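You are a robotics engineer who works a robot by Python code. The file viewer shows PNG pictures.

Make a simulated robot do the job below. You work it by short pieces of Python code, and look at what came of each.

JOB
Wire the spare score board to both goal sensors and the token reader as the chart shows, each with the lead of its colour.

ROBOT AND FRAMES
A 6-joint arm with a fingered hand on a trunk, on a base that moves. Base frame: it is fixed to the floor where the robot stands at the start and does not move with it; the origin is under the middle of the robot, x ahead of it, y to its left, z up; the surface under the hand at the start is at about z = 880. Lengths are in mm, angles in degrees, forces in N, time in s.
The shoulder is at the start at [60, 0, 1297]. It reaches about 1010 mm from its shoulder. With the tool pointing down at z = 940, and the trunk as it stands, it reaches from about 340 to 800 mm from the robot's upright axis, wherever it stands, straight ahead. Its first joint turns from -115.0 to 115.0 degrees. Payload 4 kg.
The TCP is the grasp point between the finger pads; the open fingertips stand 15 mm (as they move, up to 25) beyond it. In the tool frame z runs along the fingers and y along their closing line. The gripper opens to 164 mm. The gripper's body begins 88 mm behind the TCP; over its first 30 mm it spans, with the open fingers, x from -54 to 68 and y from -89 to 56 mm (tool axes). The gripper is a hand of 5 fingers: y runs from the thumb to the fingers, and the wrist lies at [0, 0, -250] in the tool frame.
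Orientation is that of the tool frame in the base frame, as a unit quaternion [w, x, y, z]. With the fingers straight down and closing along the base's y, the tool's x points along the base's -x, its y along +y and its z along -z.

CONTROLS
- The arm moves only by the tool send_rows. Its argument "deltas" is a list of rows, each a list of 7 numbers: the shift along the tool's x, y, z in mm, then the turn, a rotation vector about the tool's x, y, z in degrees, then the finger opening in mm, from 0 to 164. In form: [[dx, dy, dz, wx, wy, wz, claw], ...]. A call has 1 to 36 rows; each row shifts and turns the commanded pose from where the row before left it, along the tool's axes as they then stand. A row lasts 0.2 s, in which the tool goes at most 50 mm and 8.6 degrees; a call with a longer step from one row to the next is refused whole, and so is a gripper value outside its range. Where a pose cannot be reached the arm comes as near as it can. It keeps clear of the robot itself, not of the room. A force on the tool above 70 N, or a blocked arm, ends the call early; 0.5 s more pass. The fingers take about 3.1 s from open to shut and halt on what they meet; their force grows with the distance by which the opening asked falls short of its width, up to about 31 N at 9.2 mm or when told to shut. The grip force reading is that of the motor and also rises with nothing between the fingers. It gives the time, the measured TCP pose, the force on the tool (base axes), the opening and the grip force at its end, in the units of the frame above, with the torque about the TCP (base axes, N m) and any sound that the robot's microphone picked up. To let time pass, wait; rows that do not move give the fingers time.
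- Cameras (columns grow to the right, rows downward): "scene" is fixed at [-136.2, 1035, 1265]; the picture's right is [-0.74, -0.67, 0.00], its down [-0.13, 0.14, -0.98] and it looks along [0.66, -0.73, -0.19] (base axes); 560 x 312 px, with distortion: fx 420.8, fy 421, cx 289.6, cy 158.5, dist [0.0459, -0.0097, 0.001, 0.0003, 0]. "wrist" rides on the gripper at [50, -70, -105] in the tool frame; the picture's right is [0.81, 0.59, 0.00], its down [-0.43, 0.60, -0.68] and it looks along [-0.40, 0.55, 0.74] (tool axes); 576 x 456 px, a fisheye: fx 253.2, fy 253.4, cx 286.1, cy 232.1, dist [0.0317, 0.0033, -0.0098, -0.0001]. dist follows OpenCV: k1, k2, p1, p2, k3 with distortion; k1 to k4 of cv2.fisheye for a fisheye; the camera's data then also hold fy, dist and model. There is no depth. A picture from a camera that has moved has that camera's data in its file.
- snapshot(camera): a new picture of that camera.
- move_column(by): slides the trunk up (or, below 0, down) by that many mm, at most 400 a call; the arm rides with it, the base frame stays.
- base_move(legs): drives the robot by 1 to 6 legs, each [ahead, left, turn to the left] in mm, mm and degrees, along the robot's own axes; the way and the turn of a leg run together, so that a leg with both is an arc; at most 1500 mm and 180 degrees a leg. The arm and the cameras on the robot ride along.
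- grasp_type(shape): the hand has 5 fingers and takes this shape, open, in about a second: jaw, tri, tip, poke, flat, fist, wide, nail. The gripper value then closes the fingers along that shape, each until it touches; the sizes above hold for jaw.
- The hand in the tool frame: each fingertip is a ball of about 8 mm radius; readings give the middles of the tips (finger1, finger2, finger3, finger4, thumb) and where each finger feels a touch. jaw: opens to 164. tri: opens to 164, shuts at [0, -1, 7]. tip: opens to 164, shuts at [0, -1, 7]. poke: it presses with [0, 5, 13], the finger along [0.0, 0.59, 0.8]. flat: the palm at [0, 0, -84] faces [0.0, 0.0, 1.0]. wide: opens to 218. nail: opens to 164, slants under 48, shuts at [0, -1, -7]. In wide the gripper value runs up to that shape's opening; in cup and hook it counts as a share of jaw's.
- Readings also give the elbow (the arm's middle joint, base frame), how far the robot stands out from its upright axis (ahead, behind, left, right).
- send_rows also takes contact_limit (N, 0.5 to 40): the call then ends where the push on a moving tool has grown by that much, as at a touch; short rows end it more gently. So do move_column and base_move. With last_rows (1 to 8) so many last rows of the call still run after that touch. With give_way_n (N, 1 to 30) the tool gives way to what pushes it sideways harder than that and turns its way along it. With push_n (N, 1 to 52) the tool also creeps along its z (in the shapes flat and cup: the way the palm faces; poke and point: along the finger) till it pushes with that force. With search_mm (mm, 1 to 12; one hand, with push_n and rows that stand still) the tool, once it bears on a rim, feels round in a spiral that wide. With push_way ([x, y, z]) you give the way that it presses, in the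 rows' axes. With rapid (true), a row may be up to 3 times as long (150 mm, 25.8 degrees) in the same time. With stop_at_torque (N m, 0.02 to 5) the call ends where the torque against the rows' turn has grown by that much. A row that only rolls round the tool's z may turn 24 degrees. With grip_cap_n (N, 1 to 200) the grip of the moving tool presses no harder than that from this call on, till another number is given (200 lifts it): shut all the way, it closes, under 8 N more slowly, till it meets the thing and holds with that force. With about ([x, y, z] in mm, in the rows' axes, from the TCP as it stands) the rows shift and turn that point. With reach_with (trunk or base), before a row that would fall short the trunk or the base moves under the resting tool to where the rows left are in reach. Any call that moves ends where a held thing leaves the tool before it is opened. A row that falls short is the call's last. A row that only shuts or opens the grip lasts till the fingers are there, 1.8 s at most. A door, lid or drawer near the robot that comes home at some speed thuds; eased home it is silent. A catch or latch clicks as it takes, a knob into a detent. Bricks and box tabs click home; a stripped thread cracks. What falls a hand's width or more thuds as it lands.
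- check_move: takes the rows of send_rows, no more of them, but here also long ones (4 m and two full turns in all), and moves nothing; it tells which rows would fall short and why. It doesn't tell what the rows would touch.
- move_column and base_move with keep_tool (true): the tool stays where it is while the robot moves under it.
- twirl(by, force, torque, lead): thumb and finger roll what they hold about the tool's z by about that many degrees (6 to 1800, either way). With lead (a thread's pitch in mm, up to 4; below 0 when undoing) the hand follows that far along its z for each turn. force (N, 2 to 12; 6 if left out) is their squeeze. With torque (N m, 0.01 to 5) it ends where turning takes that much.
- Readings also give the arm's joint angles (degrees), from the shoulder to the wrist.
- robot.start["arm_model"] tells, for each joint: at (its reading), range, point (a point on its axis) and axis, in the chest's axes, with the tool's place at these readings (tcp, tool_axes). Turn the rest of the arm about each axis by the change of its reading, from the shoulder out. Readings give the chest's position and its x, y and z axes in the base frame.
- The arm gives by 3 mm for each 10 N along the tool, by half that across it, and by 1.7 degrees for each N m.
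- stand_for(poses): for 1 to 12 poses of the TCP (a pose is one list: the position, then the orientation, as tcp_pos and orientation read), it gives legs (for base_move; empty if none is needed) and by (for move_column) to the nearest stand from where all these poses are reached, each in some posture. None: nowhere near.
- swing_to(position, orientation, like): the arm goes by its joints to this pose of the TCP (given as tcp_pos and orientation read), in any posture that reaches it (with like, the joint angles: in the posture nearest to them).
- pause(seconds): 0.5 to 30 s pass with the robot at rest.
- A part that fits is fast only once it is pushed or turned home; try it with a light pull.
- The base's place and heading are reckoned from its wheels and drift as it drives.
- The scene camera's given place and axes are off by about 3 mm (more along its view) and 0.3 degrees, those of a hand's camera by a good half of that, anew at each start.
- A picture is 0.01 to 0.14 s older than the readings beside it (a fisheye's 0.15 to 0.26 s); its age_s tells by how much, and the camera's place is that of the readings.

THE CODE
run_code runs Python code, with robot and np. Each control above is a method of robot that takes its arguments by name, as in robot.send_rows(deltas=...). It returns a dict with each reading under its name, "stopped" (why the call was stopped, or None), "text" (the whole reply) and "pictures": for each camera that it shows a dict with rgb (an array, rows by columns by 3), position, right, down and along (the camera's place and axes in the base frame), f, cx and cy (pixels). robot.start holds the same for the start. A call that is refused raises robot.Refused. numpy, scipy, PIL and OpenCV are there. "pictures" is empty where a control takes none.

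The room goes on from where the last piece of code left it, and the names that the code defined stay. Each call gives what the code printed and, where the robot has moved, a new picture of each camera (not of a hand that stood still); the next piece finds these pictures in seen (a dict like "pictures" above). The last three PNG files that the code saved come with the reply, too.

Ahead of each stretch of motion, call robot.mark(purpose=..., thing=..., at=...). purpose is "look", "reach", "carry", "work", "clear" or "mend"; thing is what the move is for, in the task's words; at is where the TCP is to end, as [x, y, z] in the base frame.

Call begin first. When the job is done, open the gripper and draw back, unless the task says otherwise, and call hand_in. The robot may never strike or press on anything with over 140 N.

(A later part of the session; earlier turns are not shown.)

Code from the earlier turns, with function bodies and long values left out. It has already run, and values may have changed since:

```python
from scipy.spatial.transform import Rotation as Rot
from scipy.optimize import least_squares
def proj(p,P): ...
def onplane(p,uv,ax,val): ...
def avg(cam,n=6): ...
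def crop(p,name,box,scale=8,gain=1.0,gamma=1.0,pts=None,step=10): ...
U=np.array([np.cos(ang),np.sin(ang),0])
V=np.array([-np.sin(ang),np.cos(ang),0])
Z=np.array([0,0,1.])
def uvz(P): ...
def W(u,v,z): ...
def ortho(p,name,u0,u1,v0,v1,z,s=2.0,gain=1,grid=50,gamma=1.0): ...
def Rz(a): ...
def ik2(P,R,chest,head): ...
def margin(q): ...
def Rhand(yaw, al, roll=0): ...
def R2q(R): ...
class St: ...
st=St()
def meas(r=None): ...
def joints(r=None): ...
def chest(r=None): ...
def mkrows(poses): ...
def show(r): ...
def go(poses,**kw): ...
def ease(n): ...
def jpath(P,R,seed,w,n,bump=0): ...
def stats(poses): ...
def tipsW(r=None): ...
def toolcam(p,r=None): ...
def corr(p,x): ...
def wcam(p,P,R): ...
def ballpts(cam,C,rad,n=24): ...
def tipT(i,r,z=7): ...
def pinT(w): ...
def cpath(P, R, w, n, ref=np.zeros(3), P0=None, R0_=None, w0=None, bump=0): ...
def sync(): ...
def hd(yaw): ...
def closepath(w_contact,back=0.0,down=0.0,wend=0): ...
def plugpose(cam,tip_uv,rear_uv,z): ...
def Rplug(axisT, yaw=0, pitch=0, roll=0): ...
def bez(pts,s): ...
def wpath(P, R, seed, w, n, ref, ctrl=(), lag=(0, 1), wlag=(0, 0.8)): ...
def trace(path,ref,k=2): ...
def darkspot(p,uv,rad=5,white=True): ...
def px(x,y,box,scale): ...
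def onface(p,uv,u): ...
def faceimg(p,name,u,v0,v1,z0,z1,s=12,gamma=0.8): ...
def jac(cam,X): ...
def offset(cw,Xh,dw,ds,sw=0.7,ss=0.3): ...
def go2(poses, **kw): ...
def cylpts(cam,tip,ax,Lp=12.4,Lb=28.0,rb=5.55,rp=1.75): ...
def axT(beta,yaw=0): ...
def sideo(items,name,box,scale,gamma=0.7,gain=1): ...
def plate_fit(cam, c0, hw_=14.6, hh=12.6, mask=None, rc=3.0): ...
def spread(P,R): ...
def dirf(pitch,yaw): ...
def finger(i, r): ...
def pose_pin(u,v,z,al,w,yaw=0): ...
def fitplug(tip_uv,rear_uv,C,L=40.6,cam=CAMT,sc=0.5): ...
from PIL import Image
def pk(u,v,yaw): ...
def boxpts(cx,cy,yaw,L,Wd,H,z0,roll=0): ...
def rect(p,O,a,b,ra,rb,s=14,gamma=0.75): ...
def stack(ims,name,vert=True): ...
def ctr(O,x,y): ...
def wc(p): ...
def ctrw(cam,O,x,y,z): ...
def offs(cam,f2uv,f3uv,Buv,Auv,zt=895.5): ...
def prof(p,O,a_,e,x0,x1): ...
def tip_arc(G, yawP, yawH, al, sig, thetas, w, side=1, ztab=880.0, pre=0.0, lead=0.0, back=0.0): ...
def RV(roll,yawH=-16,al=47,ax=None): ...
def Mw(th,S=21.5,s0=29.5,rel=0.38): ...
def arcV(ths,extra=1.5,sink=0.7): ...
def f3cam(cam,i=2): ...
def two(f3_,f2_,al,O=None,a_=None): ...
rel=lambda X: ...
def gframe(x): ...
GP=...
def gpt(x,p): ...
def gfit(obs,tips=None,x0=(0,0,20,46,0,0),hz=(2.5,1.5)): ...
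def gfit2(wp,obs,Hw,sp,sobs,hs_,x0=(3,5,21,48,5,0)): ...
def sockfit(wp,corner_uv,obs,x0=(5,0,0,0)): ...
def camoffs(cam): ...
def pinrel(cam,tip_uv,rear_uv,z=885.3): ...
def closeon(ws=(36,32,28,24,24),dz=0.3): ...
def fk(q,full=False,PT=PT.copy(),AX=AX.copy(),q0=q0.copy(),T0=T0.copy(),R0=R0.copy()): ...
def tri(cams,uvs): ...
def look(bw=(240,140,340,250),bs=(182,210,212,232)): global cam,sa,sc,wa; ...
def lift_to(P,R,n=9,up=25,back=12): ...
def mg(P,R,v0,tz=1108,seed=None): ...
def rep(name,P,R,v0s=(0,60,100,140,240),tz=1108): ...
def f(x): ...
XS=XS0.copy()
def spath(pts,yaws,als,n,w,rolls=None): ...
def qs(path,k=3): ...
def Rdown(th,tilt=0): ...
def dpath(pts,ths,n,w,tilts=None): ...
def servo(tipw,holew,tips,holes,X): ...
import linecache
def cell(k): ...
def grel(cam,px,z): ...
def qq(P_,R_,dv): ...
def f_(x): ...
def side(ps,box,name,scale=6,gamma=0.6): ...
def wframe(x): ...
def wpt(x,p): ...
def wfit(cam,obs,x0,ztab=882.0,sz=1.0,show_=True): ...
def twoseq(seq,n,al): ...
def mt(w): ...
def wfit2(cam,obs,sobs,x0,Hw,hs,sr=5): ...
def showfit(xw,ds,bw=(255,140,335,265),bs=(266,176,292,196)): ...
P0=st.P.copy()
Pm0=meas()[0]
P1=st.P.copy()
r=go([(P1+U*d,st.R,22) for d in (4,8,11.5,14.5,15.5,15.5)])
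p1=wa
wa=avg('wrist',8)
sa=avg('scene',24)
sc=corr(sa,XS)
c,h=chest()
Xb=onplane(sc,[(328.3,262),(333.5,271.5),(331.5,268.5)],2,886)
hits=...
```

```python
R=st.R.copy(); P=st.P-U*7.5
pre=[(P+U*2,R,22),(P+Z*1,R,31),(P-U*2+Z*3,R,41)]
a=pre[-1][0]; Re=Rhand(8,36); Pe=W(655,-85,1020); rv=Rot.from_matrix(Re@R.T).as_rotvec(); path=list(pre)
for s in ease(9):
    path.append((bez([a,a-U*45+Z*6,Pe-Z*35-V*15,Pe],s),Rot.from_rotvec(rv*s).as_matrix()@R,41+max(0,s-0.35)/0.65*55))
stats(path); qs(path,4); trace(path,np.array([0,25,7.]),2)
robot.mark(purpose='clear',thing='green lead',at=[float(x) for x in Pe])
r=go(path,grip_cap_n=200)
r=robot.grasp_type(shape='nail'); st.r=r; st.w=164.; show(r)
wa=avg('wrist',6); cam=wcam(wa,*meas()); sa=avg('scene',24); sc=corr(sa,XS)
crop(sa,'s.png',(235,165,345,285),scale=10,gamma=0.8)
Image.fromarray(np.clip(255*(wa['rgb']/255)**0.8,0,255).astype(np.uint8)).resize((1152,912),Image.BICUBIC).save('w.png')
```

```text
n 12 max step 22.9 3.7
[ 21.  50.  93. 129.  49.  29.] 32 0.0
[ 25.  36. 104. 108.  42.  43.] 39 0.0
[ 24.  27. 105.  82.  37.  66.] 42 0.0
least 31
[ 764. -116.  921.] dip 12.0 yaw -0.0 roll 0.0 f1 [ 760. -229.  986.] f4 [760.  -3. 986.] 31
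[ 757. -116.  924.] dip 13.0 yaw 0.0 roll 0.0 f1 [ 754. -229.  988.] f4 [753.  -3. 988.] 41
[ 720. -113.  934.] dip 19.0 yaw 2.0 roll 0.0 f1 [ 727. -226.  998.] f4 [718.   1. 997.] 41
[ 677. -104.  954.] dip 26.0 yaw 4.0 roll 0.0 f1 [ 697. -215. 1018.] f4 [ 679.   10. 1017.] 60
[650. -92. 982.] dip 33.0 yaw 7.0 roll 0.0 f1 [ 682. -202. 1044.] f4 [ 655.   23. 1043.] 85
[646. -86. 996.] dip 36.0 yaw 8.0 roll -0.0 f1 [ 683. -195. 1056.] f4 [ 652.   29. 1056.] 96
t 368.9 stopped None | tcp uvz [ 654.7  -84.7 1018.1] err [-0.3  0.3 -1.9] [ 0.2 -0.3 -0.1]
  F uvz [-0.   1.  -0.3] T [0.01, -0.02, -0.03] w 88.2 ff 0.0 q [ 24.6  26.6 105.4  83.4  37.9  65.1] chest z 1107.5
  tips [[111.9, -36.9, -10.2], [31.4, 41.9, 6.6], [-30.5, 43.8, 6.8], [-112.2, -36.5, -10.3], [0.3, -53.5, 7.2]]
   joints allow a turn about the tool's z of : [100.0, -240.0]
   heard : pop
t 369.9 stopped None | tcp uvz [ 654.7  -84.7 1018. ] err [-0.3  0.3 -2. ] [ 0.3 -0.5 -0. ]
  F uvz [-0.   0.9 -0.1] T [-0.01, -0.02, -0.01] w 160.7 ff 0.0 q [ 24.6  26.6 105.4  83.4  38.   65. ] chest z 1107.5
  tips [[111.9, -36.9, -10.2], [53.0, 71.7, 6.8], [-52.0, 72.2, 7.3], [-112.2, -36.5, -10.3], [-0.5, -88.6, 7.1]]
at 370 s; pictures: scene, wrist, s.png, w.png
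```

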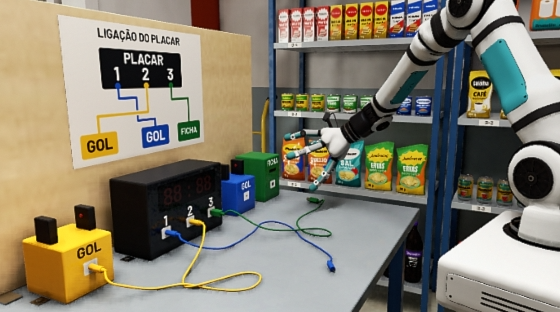

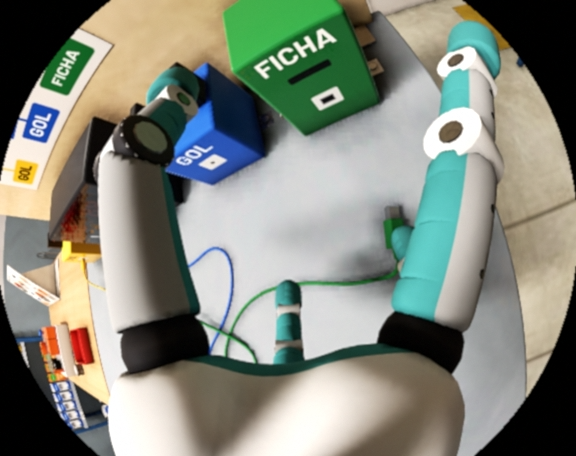

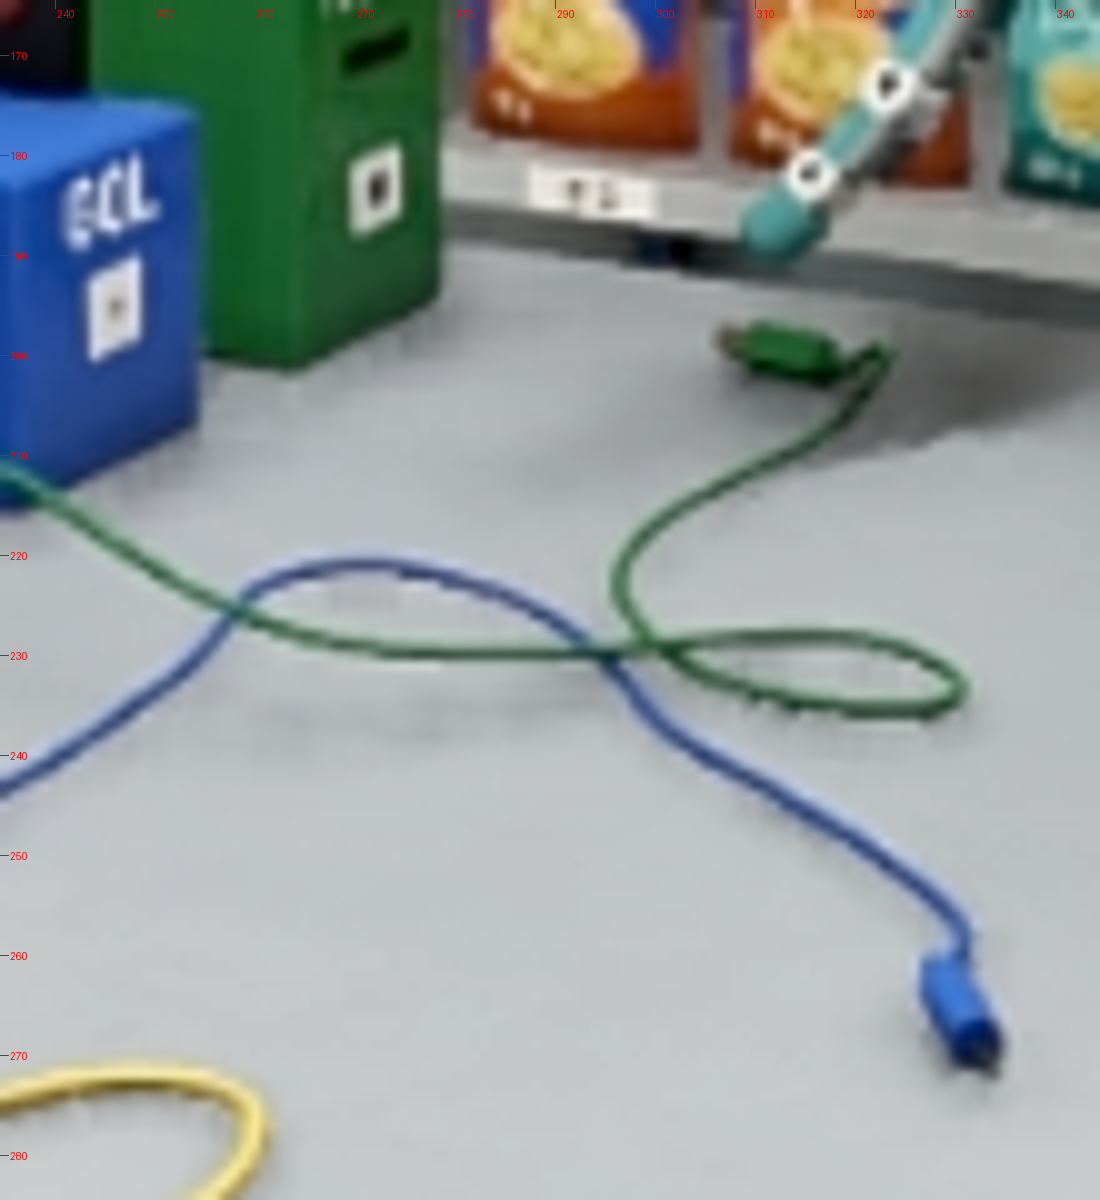

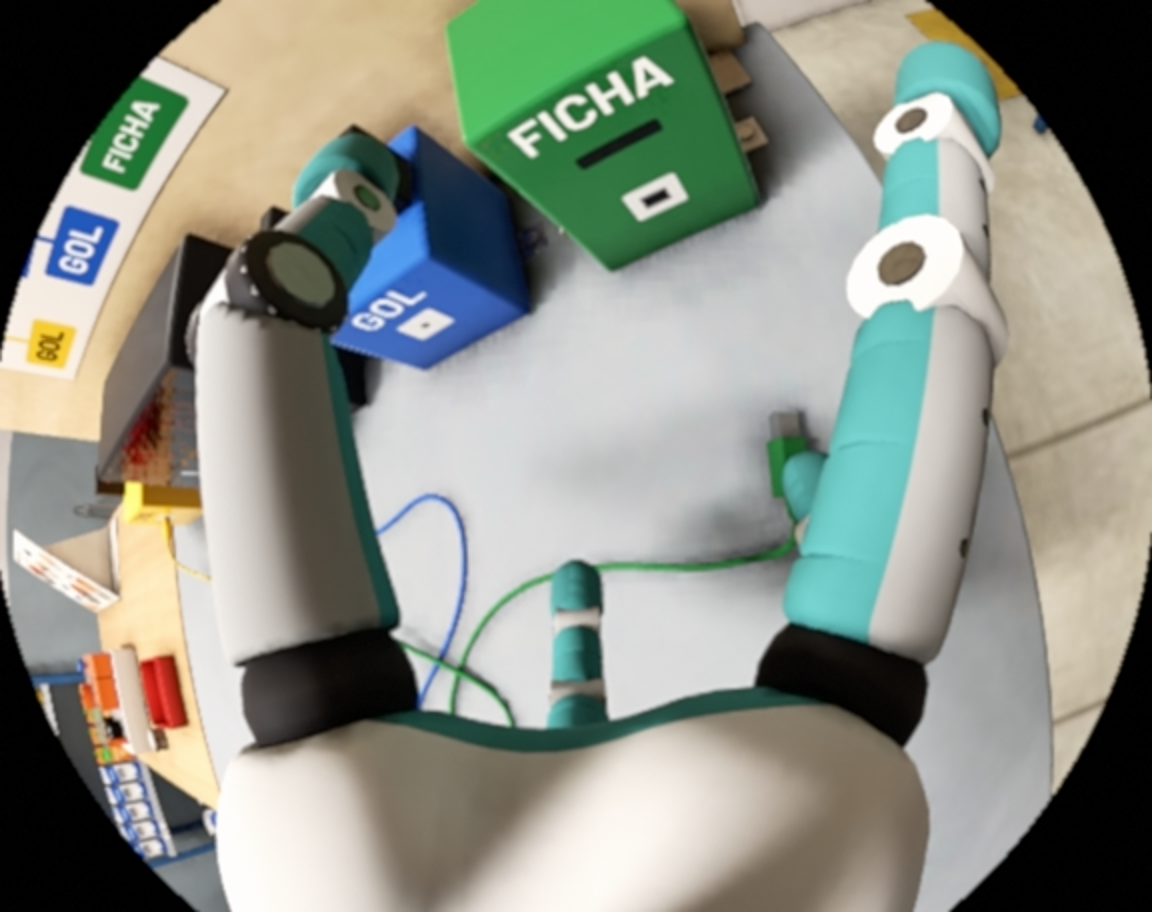

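```python
wa=avg('wrist',12); cam=wcam(wa,*meas())
crop(wa,'w.png',(365,190,425,295),scale=11,gamma=0.7,step=5)
crop(sa,'s.png',(300,190,330,212),scale=36,gamma=0.7,step=2)
ortho(cam,'o.png',580,720,-180,-60,893,s=7,grid=10,gamma=0.7)
print([uvz(x).round(1) for x in onplane(sc,[(306.3,198.3),(318,201)],2,888)]); print(uvz(cam['position']).round(0))
```

```text
[array([ 672.2, -135.1,  888. ]), array([ 628.1, -124.9,  888. ])]
[ 617. -141. 1136.]
at 370 s; pictures: w.png, s.png, o.png
```

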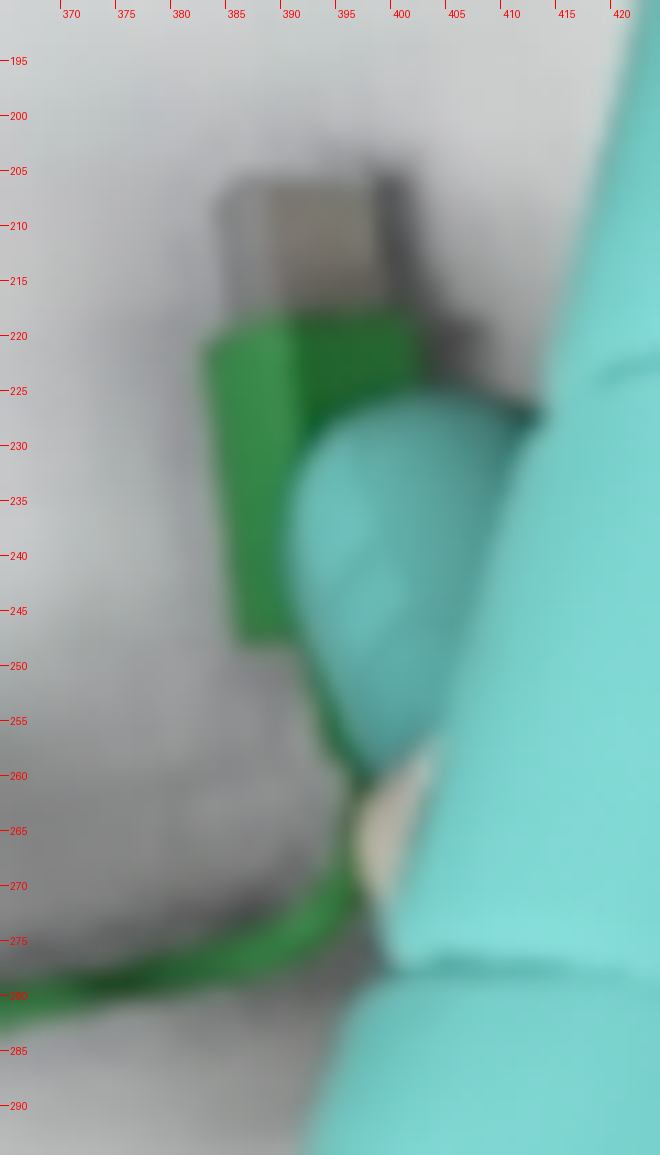

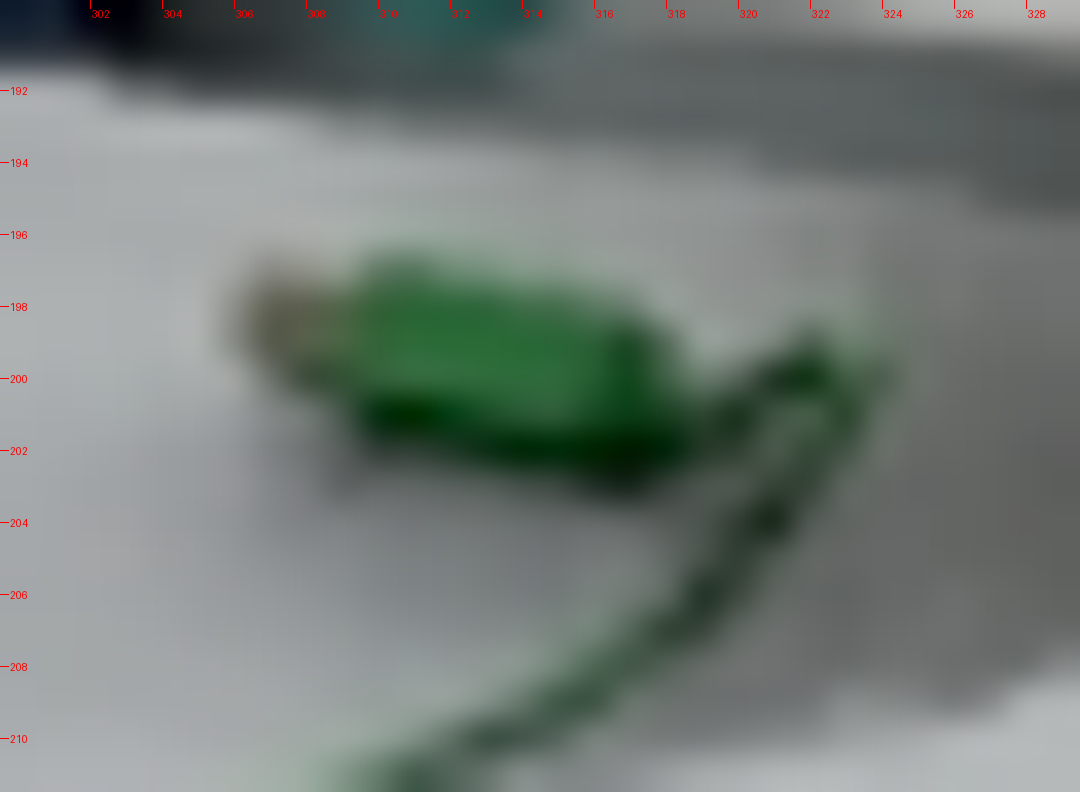

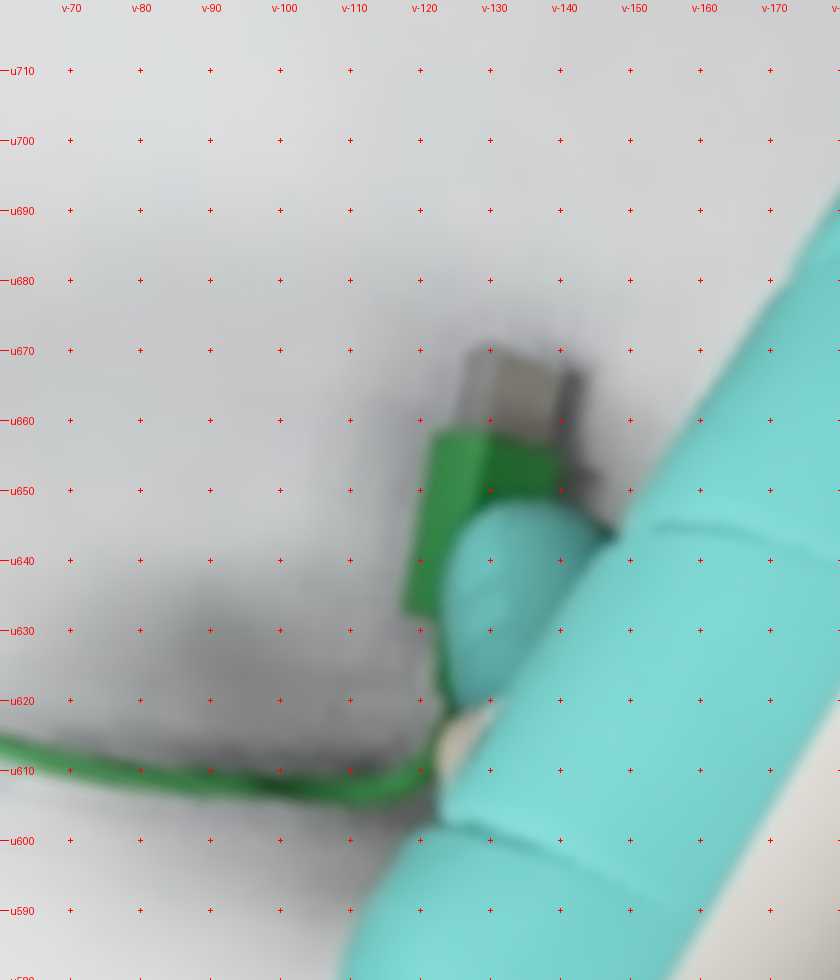

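```python
aP=hd(-10); bP=np.cross(Z,aP)
R1=RV(10,-10,47); ref=pinT(46); Pg=W(633,-126.5,914)-R1@ref
st.w=164.
a=st.P+st.R@ref; b=Pg+R1@ref; rv=Rot.from_matrix(R1@st.R.T).as_rotvec(); path=[]; n=12
for i,s in enumerate(ease(n)):
    rr=Rot.from_rotvec(rv*s).as_matrix()@st.R; w_=max(46,164-11.5*(i+1))
    s2=s**1.6
    path.append((a+(b-a)*np.array([s,s,s2])-rr@ref,rr,w_))
for p,rr,w_ in path: print(round(w_),'f2',uvz(p+rr@tipT(1,w_/2+8)).round(0),'f3',uvz(p+rr@tipT(2,w_/2+8)).round(0),'f1',uvz(p+rr@tipT(0,119,-11)).round(0))
stats(path); qs(path,3)
```

```text
152 f2 [ 627. -139.  960.] f3 [614. -41. 961.] f1 [ 683. -196. 1056.]
141 f2 [ 628. -137.  963.] f3 [617. -46. 964.] f1 [ 681. -200. 1053.]
130 f2 [ 627. -137.  963.] f3 [619. -51. 966.] f1 [ 678. -205. 1047.]
118 f2 [ 626. -136.  960.] f3 [622. -58. 965.] f1 [ 674. -212. 1038.]
106 f2 [ 626. -137.  956.] f3 [624. -65. 962.] f1 [ 669. -219. 1028.]
95 f2 [ 626. -137.  951.] f3 [627. -72. 957.] f1 [ 665. -225. 1016.]
84 f2 [ 627. -138.  944.] f3 [629. -80. 951.] f1 [ 661. -231. 1003.]
72 f2 [ 627. -139.  936.] f3 [632. -88. 943.] f1 [ 656. -237.  989.]
60 f2 [ 628. -141.  927.] f3 [634. -97. 934.] f1 [ 652. -243.  974.]
49 f2 [ 630. -142.  920.] f3 [ 636. -105.  926.] f1 [ 648. -248.  960.]
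46 f2 [ 630. -143.  913.] f3 [ 636. -108.  920.] f1 [ 645. -251.  952.]
46 f2 [ 630. -144.  911.] f3 [ 636. -109.  917.] f1 [ 644. -251.  949.]
n 12 max step 13.9 2.5
[ 24.  27. 104.  80.  36.  72.] 43 0.0
[ 25.  29. 103.  77.  33.  80.] 44 0.0
[ 25.  33. 101.  74.  30.  88.] 46 0.0
[ 25.  35. 100.  73.  29.  92.] 47 0.0
least 42
at 370 s; pictures: none, as the robot has not moved
```

```python
robot.mark(purpose='mend',thing='green lead plug that came out, pick it up again',at=[float(x) for x in Pg-Z*22])
r=robot.grasp_type(shape='tri'); st.r=r; st.w=164.
r=go(path,grip_cap_n=200)
wa=avg('wrist',10); cam=wcam(wa,*meas()); sa=avg('scene',16); sc=corr(sa,XS)
crop(wa,'w.png',(265,160,365,290),scale=9,gamma=0.6,step=5)
crop(sa,'s.png',(300,184,336,212),scale=30,gamma=0.7,step=2); print([uvz(t).round(1) for t in tipsW()[[2,1]]],uvz(cam['position']).round(0))
```

```text
t 373.6 stopped None | tcp uvz [ 646.5 -131.1  934.8] err [ 0.8  1.5 -1.1] [ 0.1 -0.2  0.1]
  F uvz [ 0.5  0.3 -0.2] T [0.02, 0.01, 0.0] w 45.3 ff 0.0 q [ 24.9  35.1 100.2  73.9  28.8  90.3] chest z 1107.5
  tips [[108.2, -37.1, -7.8], [15.7, 21.9, 5.9], [-17.0, 22.5, 5.4], [-111.0, -35.4, -8.0], [1.0, -29.2, 4.9]]
   joints allow a turn about the tool's z of : [80.0, -260.0]
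[array([ 637.4, -109.1,  918.7]), array([ 632.7, -141. ,  913.1])] [ 614. -198. 1049.]
at 374 s; pictures: scene, wrist, w.png, s.png
```

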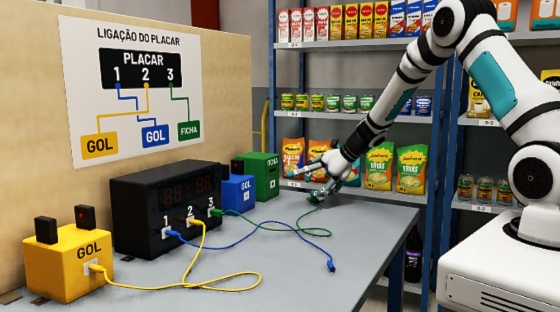

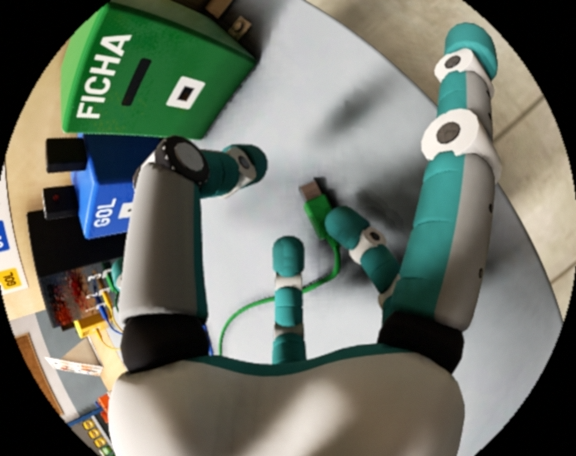

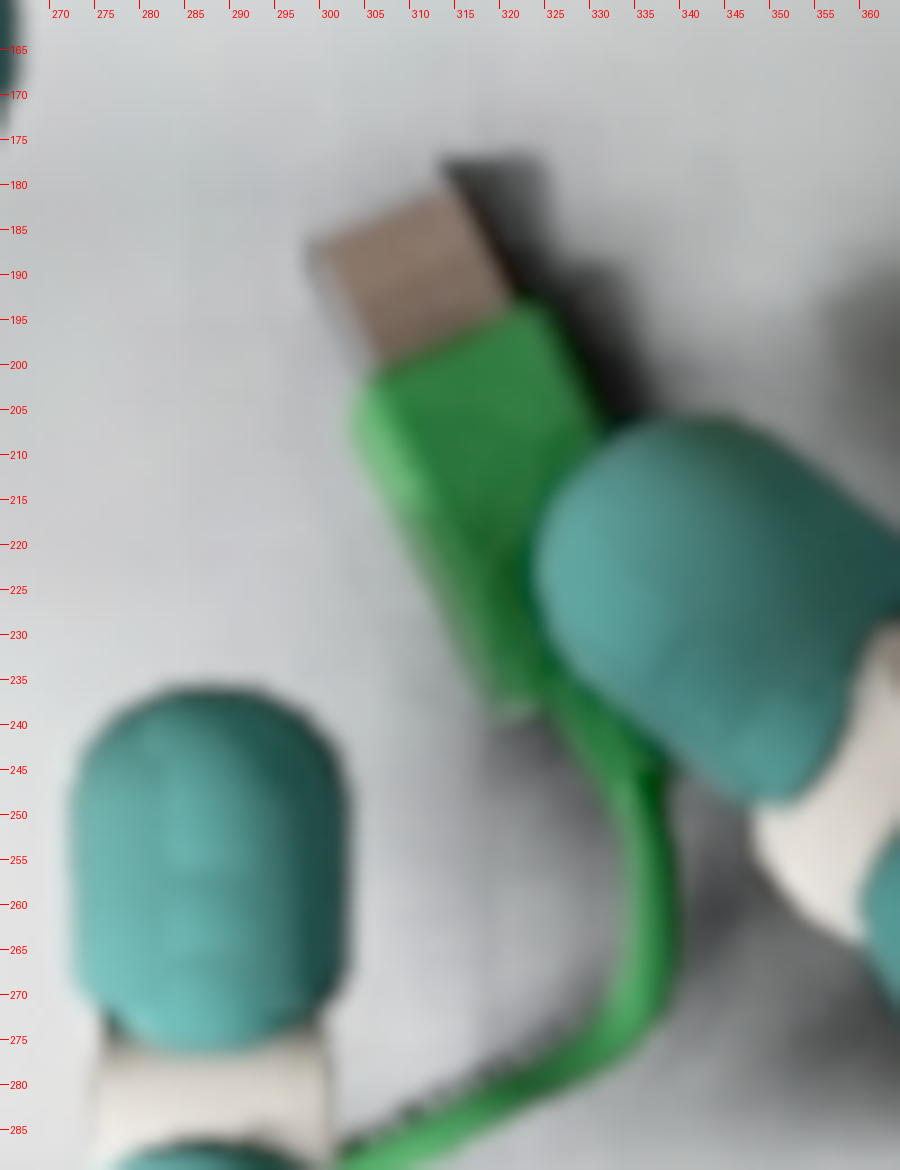

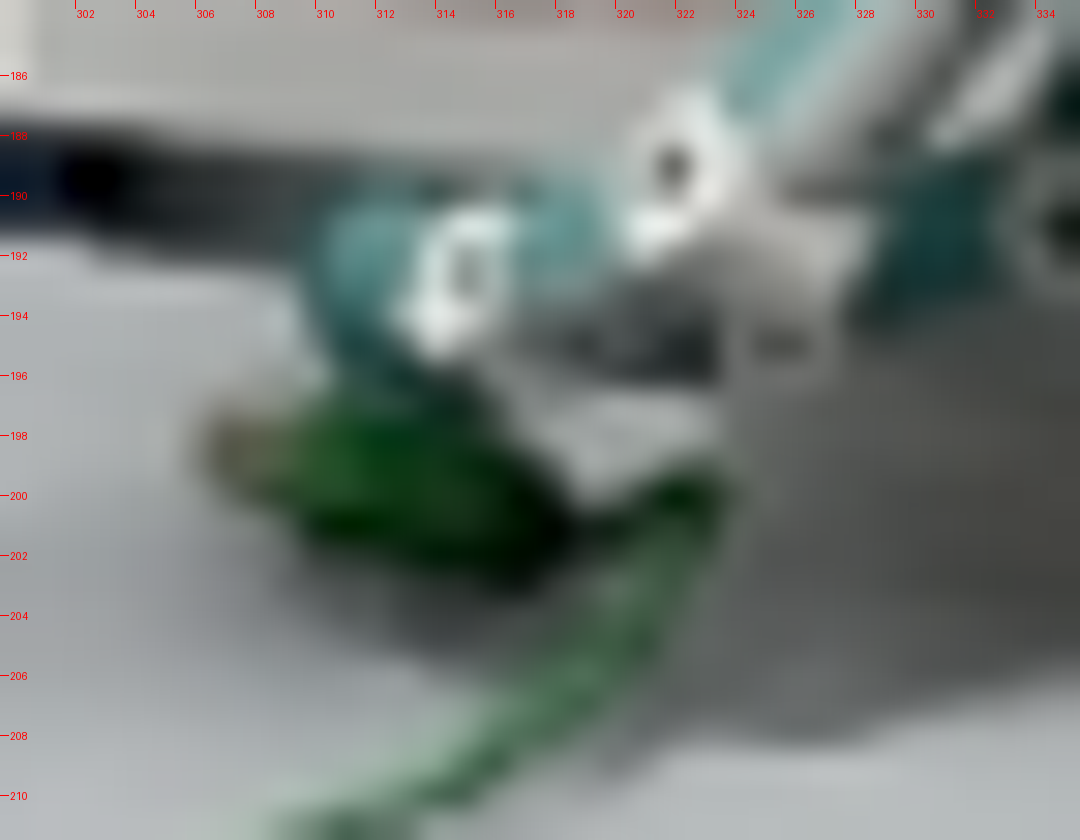

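```python
GP['FLb']=(0,7.1,-6.1); GP['RLb']=(-27,7.1,-6.1)
obs={'FL':(305.5,201),'FR':(324.3,192),'FLb':(302.3,206.5),'RLb':(319,240),'NL':(300.3,186.3),'NR':(314.3,180),'N0L':(307,200),'N0R':(321.7,193),'REL':(335.5,245.5)}
def f_(x):
    e=[(proj(cam,wpt(x,np.array(GP[k])*1.05))[0]-uv)/0.8 for k,uv in obs.items()]
    lo=min(wpt(x,(a_,l,u_))[2] for a_ in (0,-28) for l in (-7.4,7.4) for u_ in (-6.5,6.5))
    return np.r_[np.concatenate(e),(lo-881)/0.7,x[4]/4]
s_=least_squares(f_,[657,-131,891,-10,0,35]); xw=s_.x; print(xw.round(1),round(s_.cost,1),np.sqrt(np.diag(np.linalg.inv(s_.jac.T@s_.jac))).round(1))
o,ax,lf,up=wframe(xw); off=camoffs(cam); Cp=o-21*ax-off; print('pinch place',uvz(Cp).round(1),uvz(off).round(1))
crop(wa,'w.png',(285,170,350,260),scale=11,gamma=0.6,step=5,pts=np.vstack([proj(cam,wpt(xw,np.array(GP[k])*1.05)) for k in list(obs)+['RL','RR']]))
print(uvz(onplane(cam,[(337.5,265),(322,280),(303,289)],2,888)).round(0))
```

```text
[ 657.7 -131.   890.5  -10.5    0.7   41.4] 14.6 [0.3 0.6 1.3 1.2 2.3 3. ]
pinch place [ 637.8 -126.2  890.2] [-0.8 -0.9  0. ]
[[ 610. -116.  888.]
 [ 607.  -98.  888.]
 [ 609.  -79.  888.]]
at 374 s; pictures: w.png
```

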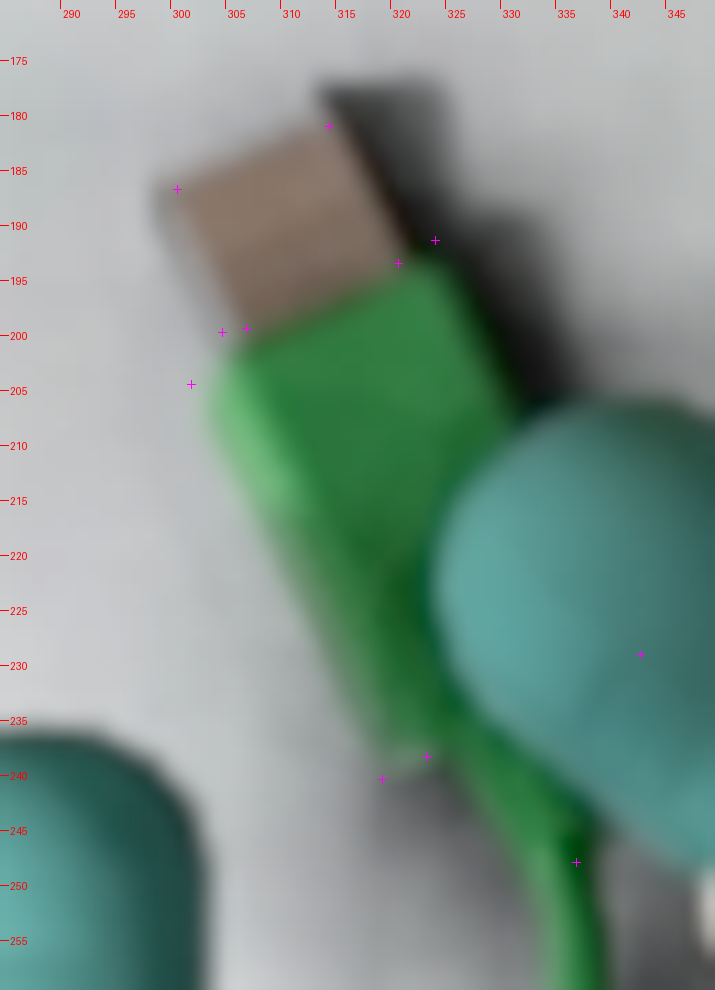

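```python
aP=hd(-10.5); bP=np.cross(Z,aP); O3=np.array([Cp[0],Cp[1],882.3]); O_=O3-W(0.6,0.8,-1.2)
seq=[((-2,17.3,32),(-2,-20.5,25.5)),((-0.7,16.5,25),(-0.7,-22,18)),((0,15.6,19.5),(0,-22,12)),((0,15,15.5),(0,-21.8,9.5)),((0,14.5,12),(0,-20.3,9)),((0,14,9.3),(0,-19.3,9))]
path=[two(a3,a2,48.5) for a3,a2 in seq]; ws=[49.5,49.5,49.5,46.3,43.3,40.3]; print([round(float(p[2]),1) for p in path])
path=[(p+r_@(pinT(w_)-pinT(wn)),r_,wn) for (p,r_,w_),wn in zip(path,ws)]
stats(path); qs(path,2)
r=go(path)
T_=tipsW(); print([[round(float((t-O3)@e),1) for e in (aP,bP,Z)] for t in T_[[2,1]]])
p1=avg('wrist',3); wa=avg('wrist',8); cam=wcam(wa,*meas())
side([p1,wa],(265,165,350,280),'a.png',9)
```

```text
[49.2, 50.5, 49.2, 47.4, 43.4, 40.6]
n 6 max step 7.5 4.4
[25. 37. 98. 69. 29. 96.] 49 0.0
[24. 37. 98. 71. 27. 93.] 49 0.0
[ 21.  36. 102.  77.  18.  84.] 45 0.0
least 45
t 375.3 stopped None | tcp uvz [ 649.6 -130.   910.9] err [ 0.7  2.  -2.1] [ 0.5 -0.   0.1]
  F uvz [-0.3 -0.8 -0.5] T [0.03, -0.06, -0.03] w 39.6 ff 0.2 q [ 21.6  35.7 102.2  78.   18.8  82.3] chest z 1107.5
  tips [[107.2, -35.1, -5.1], [14.0, 13.7, 1.8], [-15.1, 14.2, 1.8], [-107.8, -35.5, -6.1], [0.1, -13.2, -0.7]]
   touch : [None, [7.6, 13.1, 2.4], [-9.8, 15.7, 6.4], None, None]
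   joints allow a turn about the tool's z of : [90.0, -250.0]
[[2.8, 13.7, 18.1], [3.2, -15.4, 17.9]]
at 376 s; pictures: scene, wrist, t.png, a.png
```

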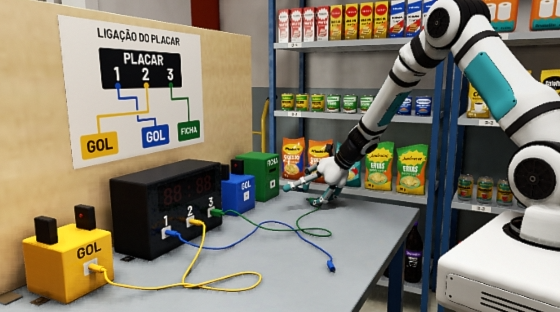

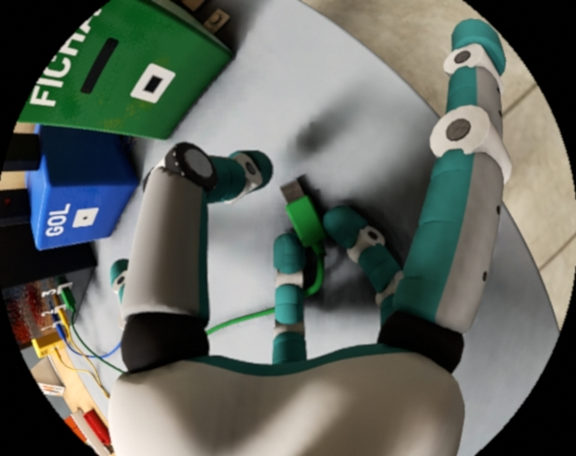

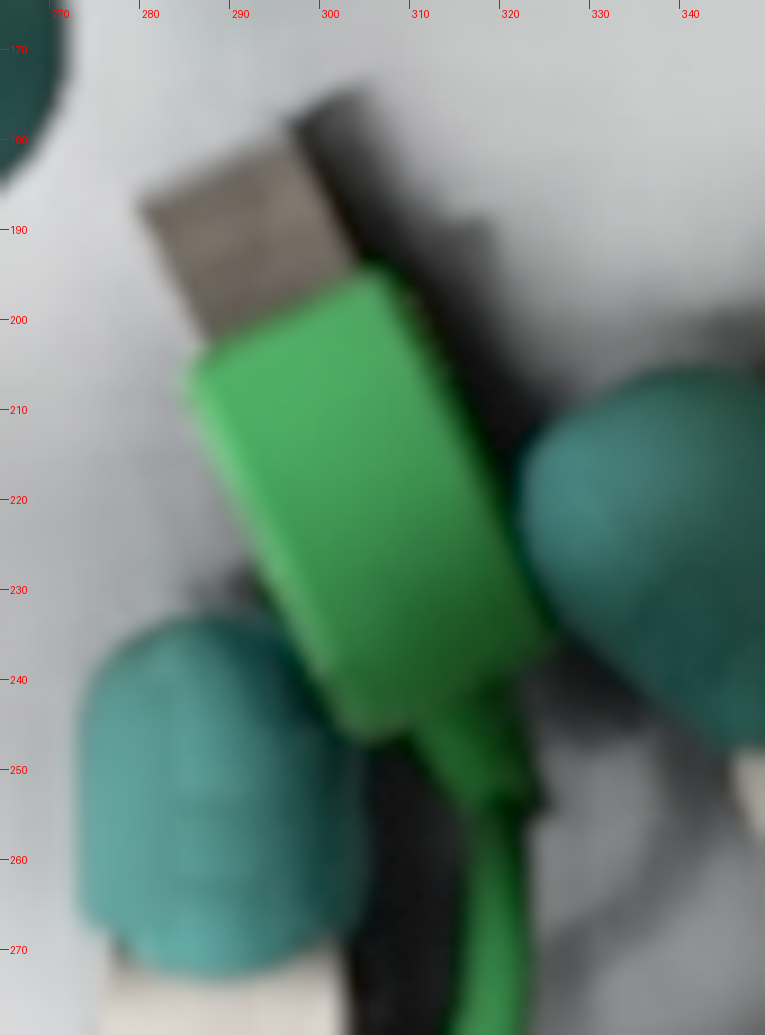

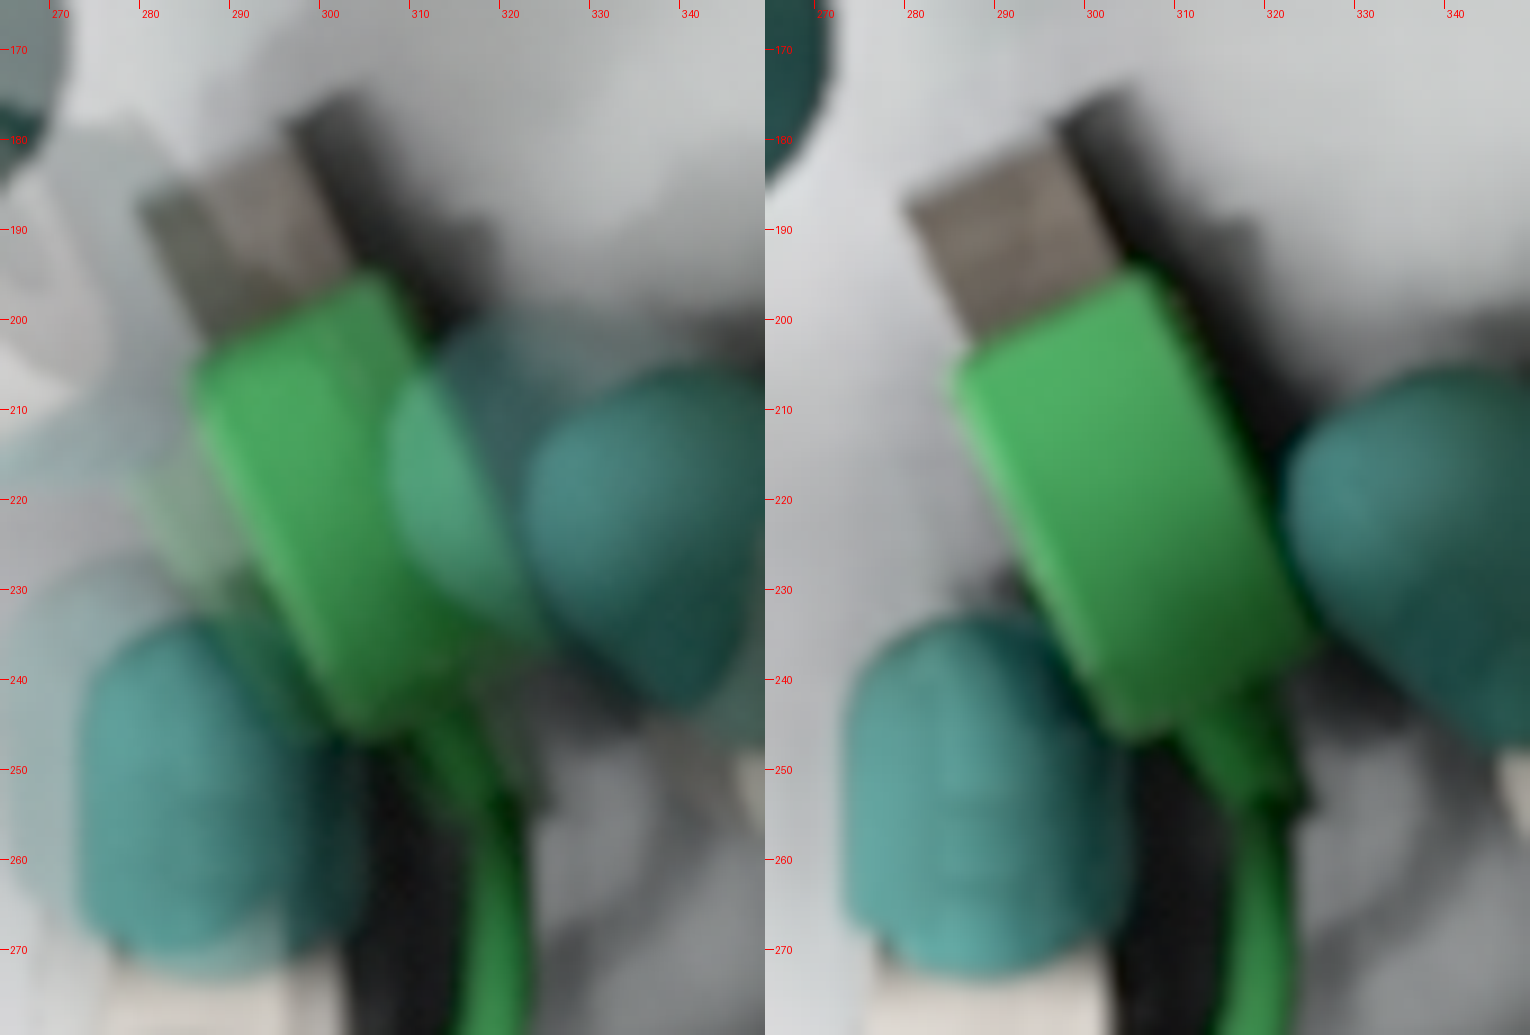

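```python
obs={'FL':(286.3,204.5),'FR':(307.5,193.3),'RL':(305,247.5),'RR':(326.3,236.5),'NL':(280,187.5),'NR':(296.5,180),'N0L':(288,203),'N0R':(304.7,194.5),'REL':(320,254)}
def f_(x):
    e=[(proj(cam,wpt(x,np.array(GP[k])*1.05))[0]-uv)/0.8 for k,uv in obs.items()]
    lo=min(wpt(x,(a_,l,u_))[2] for a_ in (0,-28) for l in (-7.4,7.4) for u_ in (-6.5,6.5))
    return np.r_[np.concatenate(e),(lo-881)/0.7,x[4]/4]
s_=least_squares(f_,[659,-131,890,-10,0,18]); xw=s_.x; print(xw.round(1),round(s_.cost,1))
o,ax,lf,up=wframe(xw); Pm,Rm=meas(); Mm=Pm+Rm@pinT(40.3); Mc=st.P+st.R@pinT(40.3); off=np.array(W(-0.7,-0.9,0))
print('pinch meas',uvz(Mm).round(1),'in plug axes',[round(float((Mm+off-o)@e),1) for e in (ax,lf,up)],'cmd',uvz(Mc).round(1))
```

```text
[ 659.3 -134.3  894.5  -16.6   11.2   31.5] 12.8
pinch meas [ 637.5 -127.4  890.6] in plug axes [-23.6, -0.3, 0.9] cmd [ 636.7 -129.6  892.6]
at 376 s; pictures: none, as the robot has not moved
```

```python
R_=Rhand(-11.5,47.5); G=Mc+aP*2.3+Z*0.6-bP*0.3
path=[(Mc+(G-Mc)*k-R_@pinT(w_),R_,w_) for k,w_ in [(0.7,40.3),(1,36),(1,31.6),(1,31.6),(1,31.6)]]
robot.mark(purpose='mend',thing='green lead plug, pinch it again',at=[float(x) for x in path[-1][0]])
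r=go(path)
T_=tipsW(); print([[round(float((t-O3)@e),1) for e in (aP,bP,Z)] for t in T_[[2,1]]])
p1=avg('wrist',3); wa=avg('wrist',8); cam=wcam(wa,*meas()); sa=avg('scene',16); sc=corr(sa,XS)
side([p1,wa],(260,165,345,280),'a.png',9); crop(sa,'s.png',(300,184,336,212),scale=30,gamma=0.7,step=2)
```

```text
t 377.6 stopped None | tcp uvz [ 647.2 -132.2  910.5] err [-1.   0.1 -0.9] [ 0.1 -0.1  0.1]
  F uvz [0.2 0.3 0. ] T [-0.01, 0.02, -0.02] w 29.8 ff 0.1 q [ 21.4  35.4 103.1  84.6  17.5  76. ] chest z 1107.5
  tips [[111.2, -35.2, -9.7], [16.6, 18.2, 6.9], [-16.2, 17.7, 6.8], [-107.8, -35.5, -6.1], [0.0, -22.8, 5.6]]
   mean force : [0.15, 0.0, -0.25]
   joints allow a turn about the tool's z of : [90.0, -250.0]
[[2.2, 12.2, 11.2], [1.4, -20.6, 10.8]]
at 378 s; pictures: scene, wrist, t.png, a.png, s.png
```

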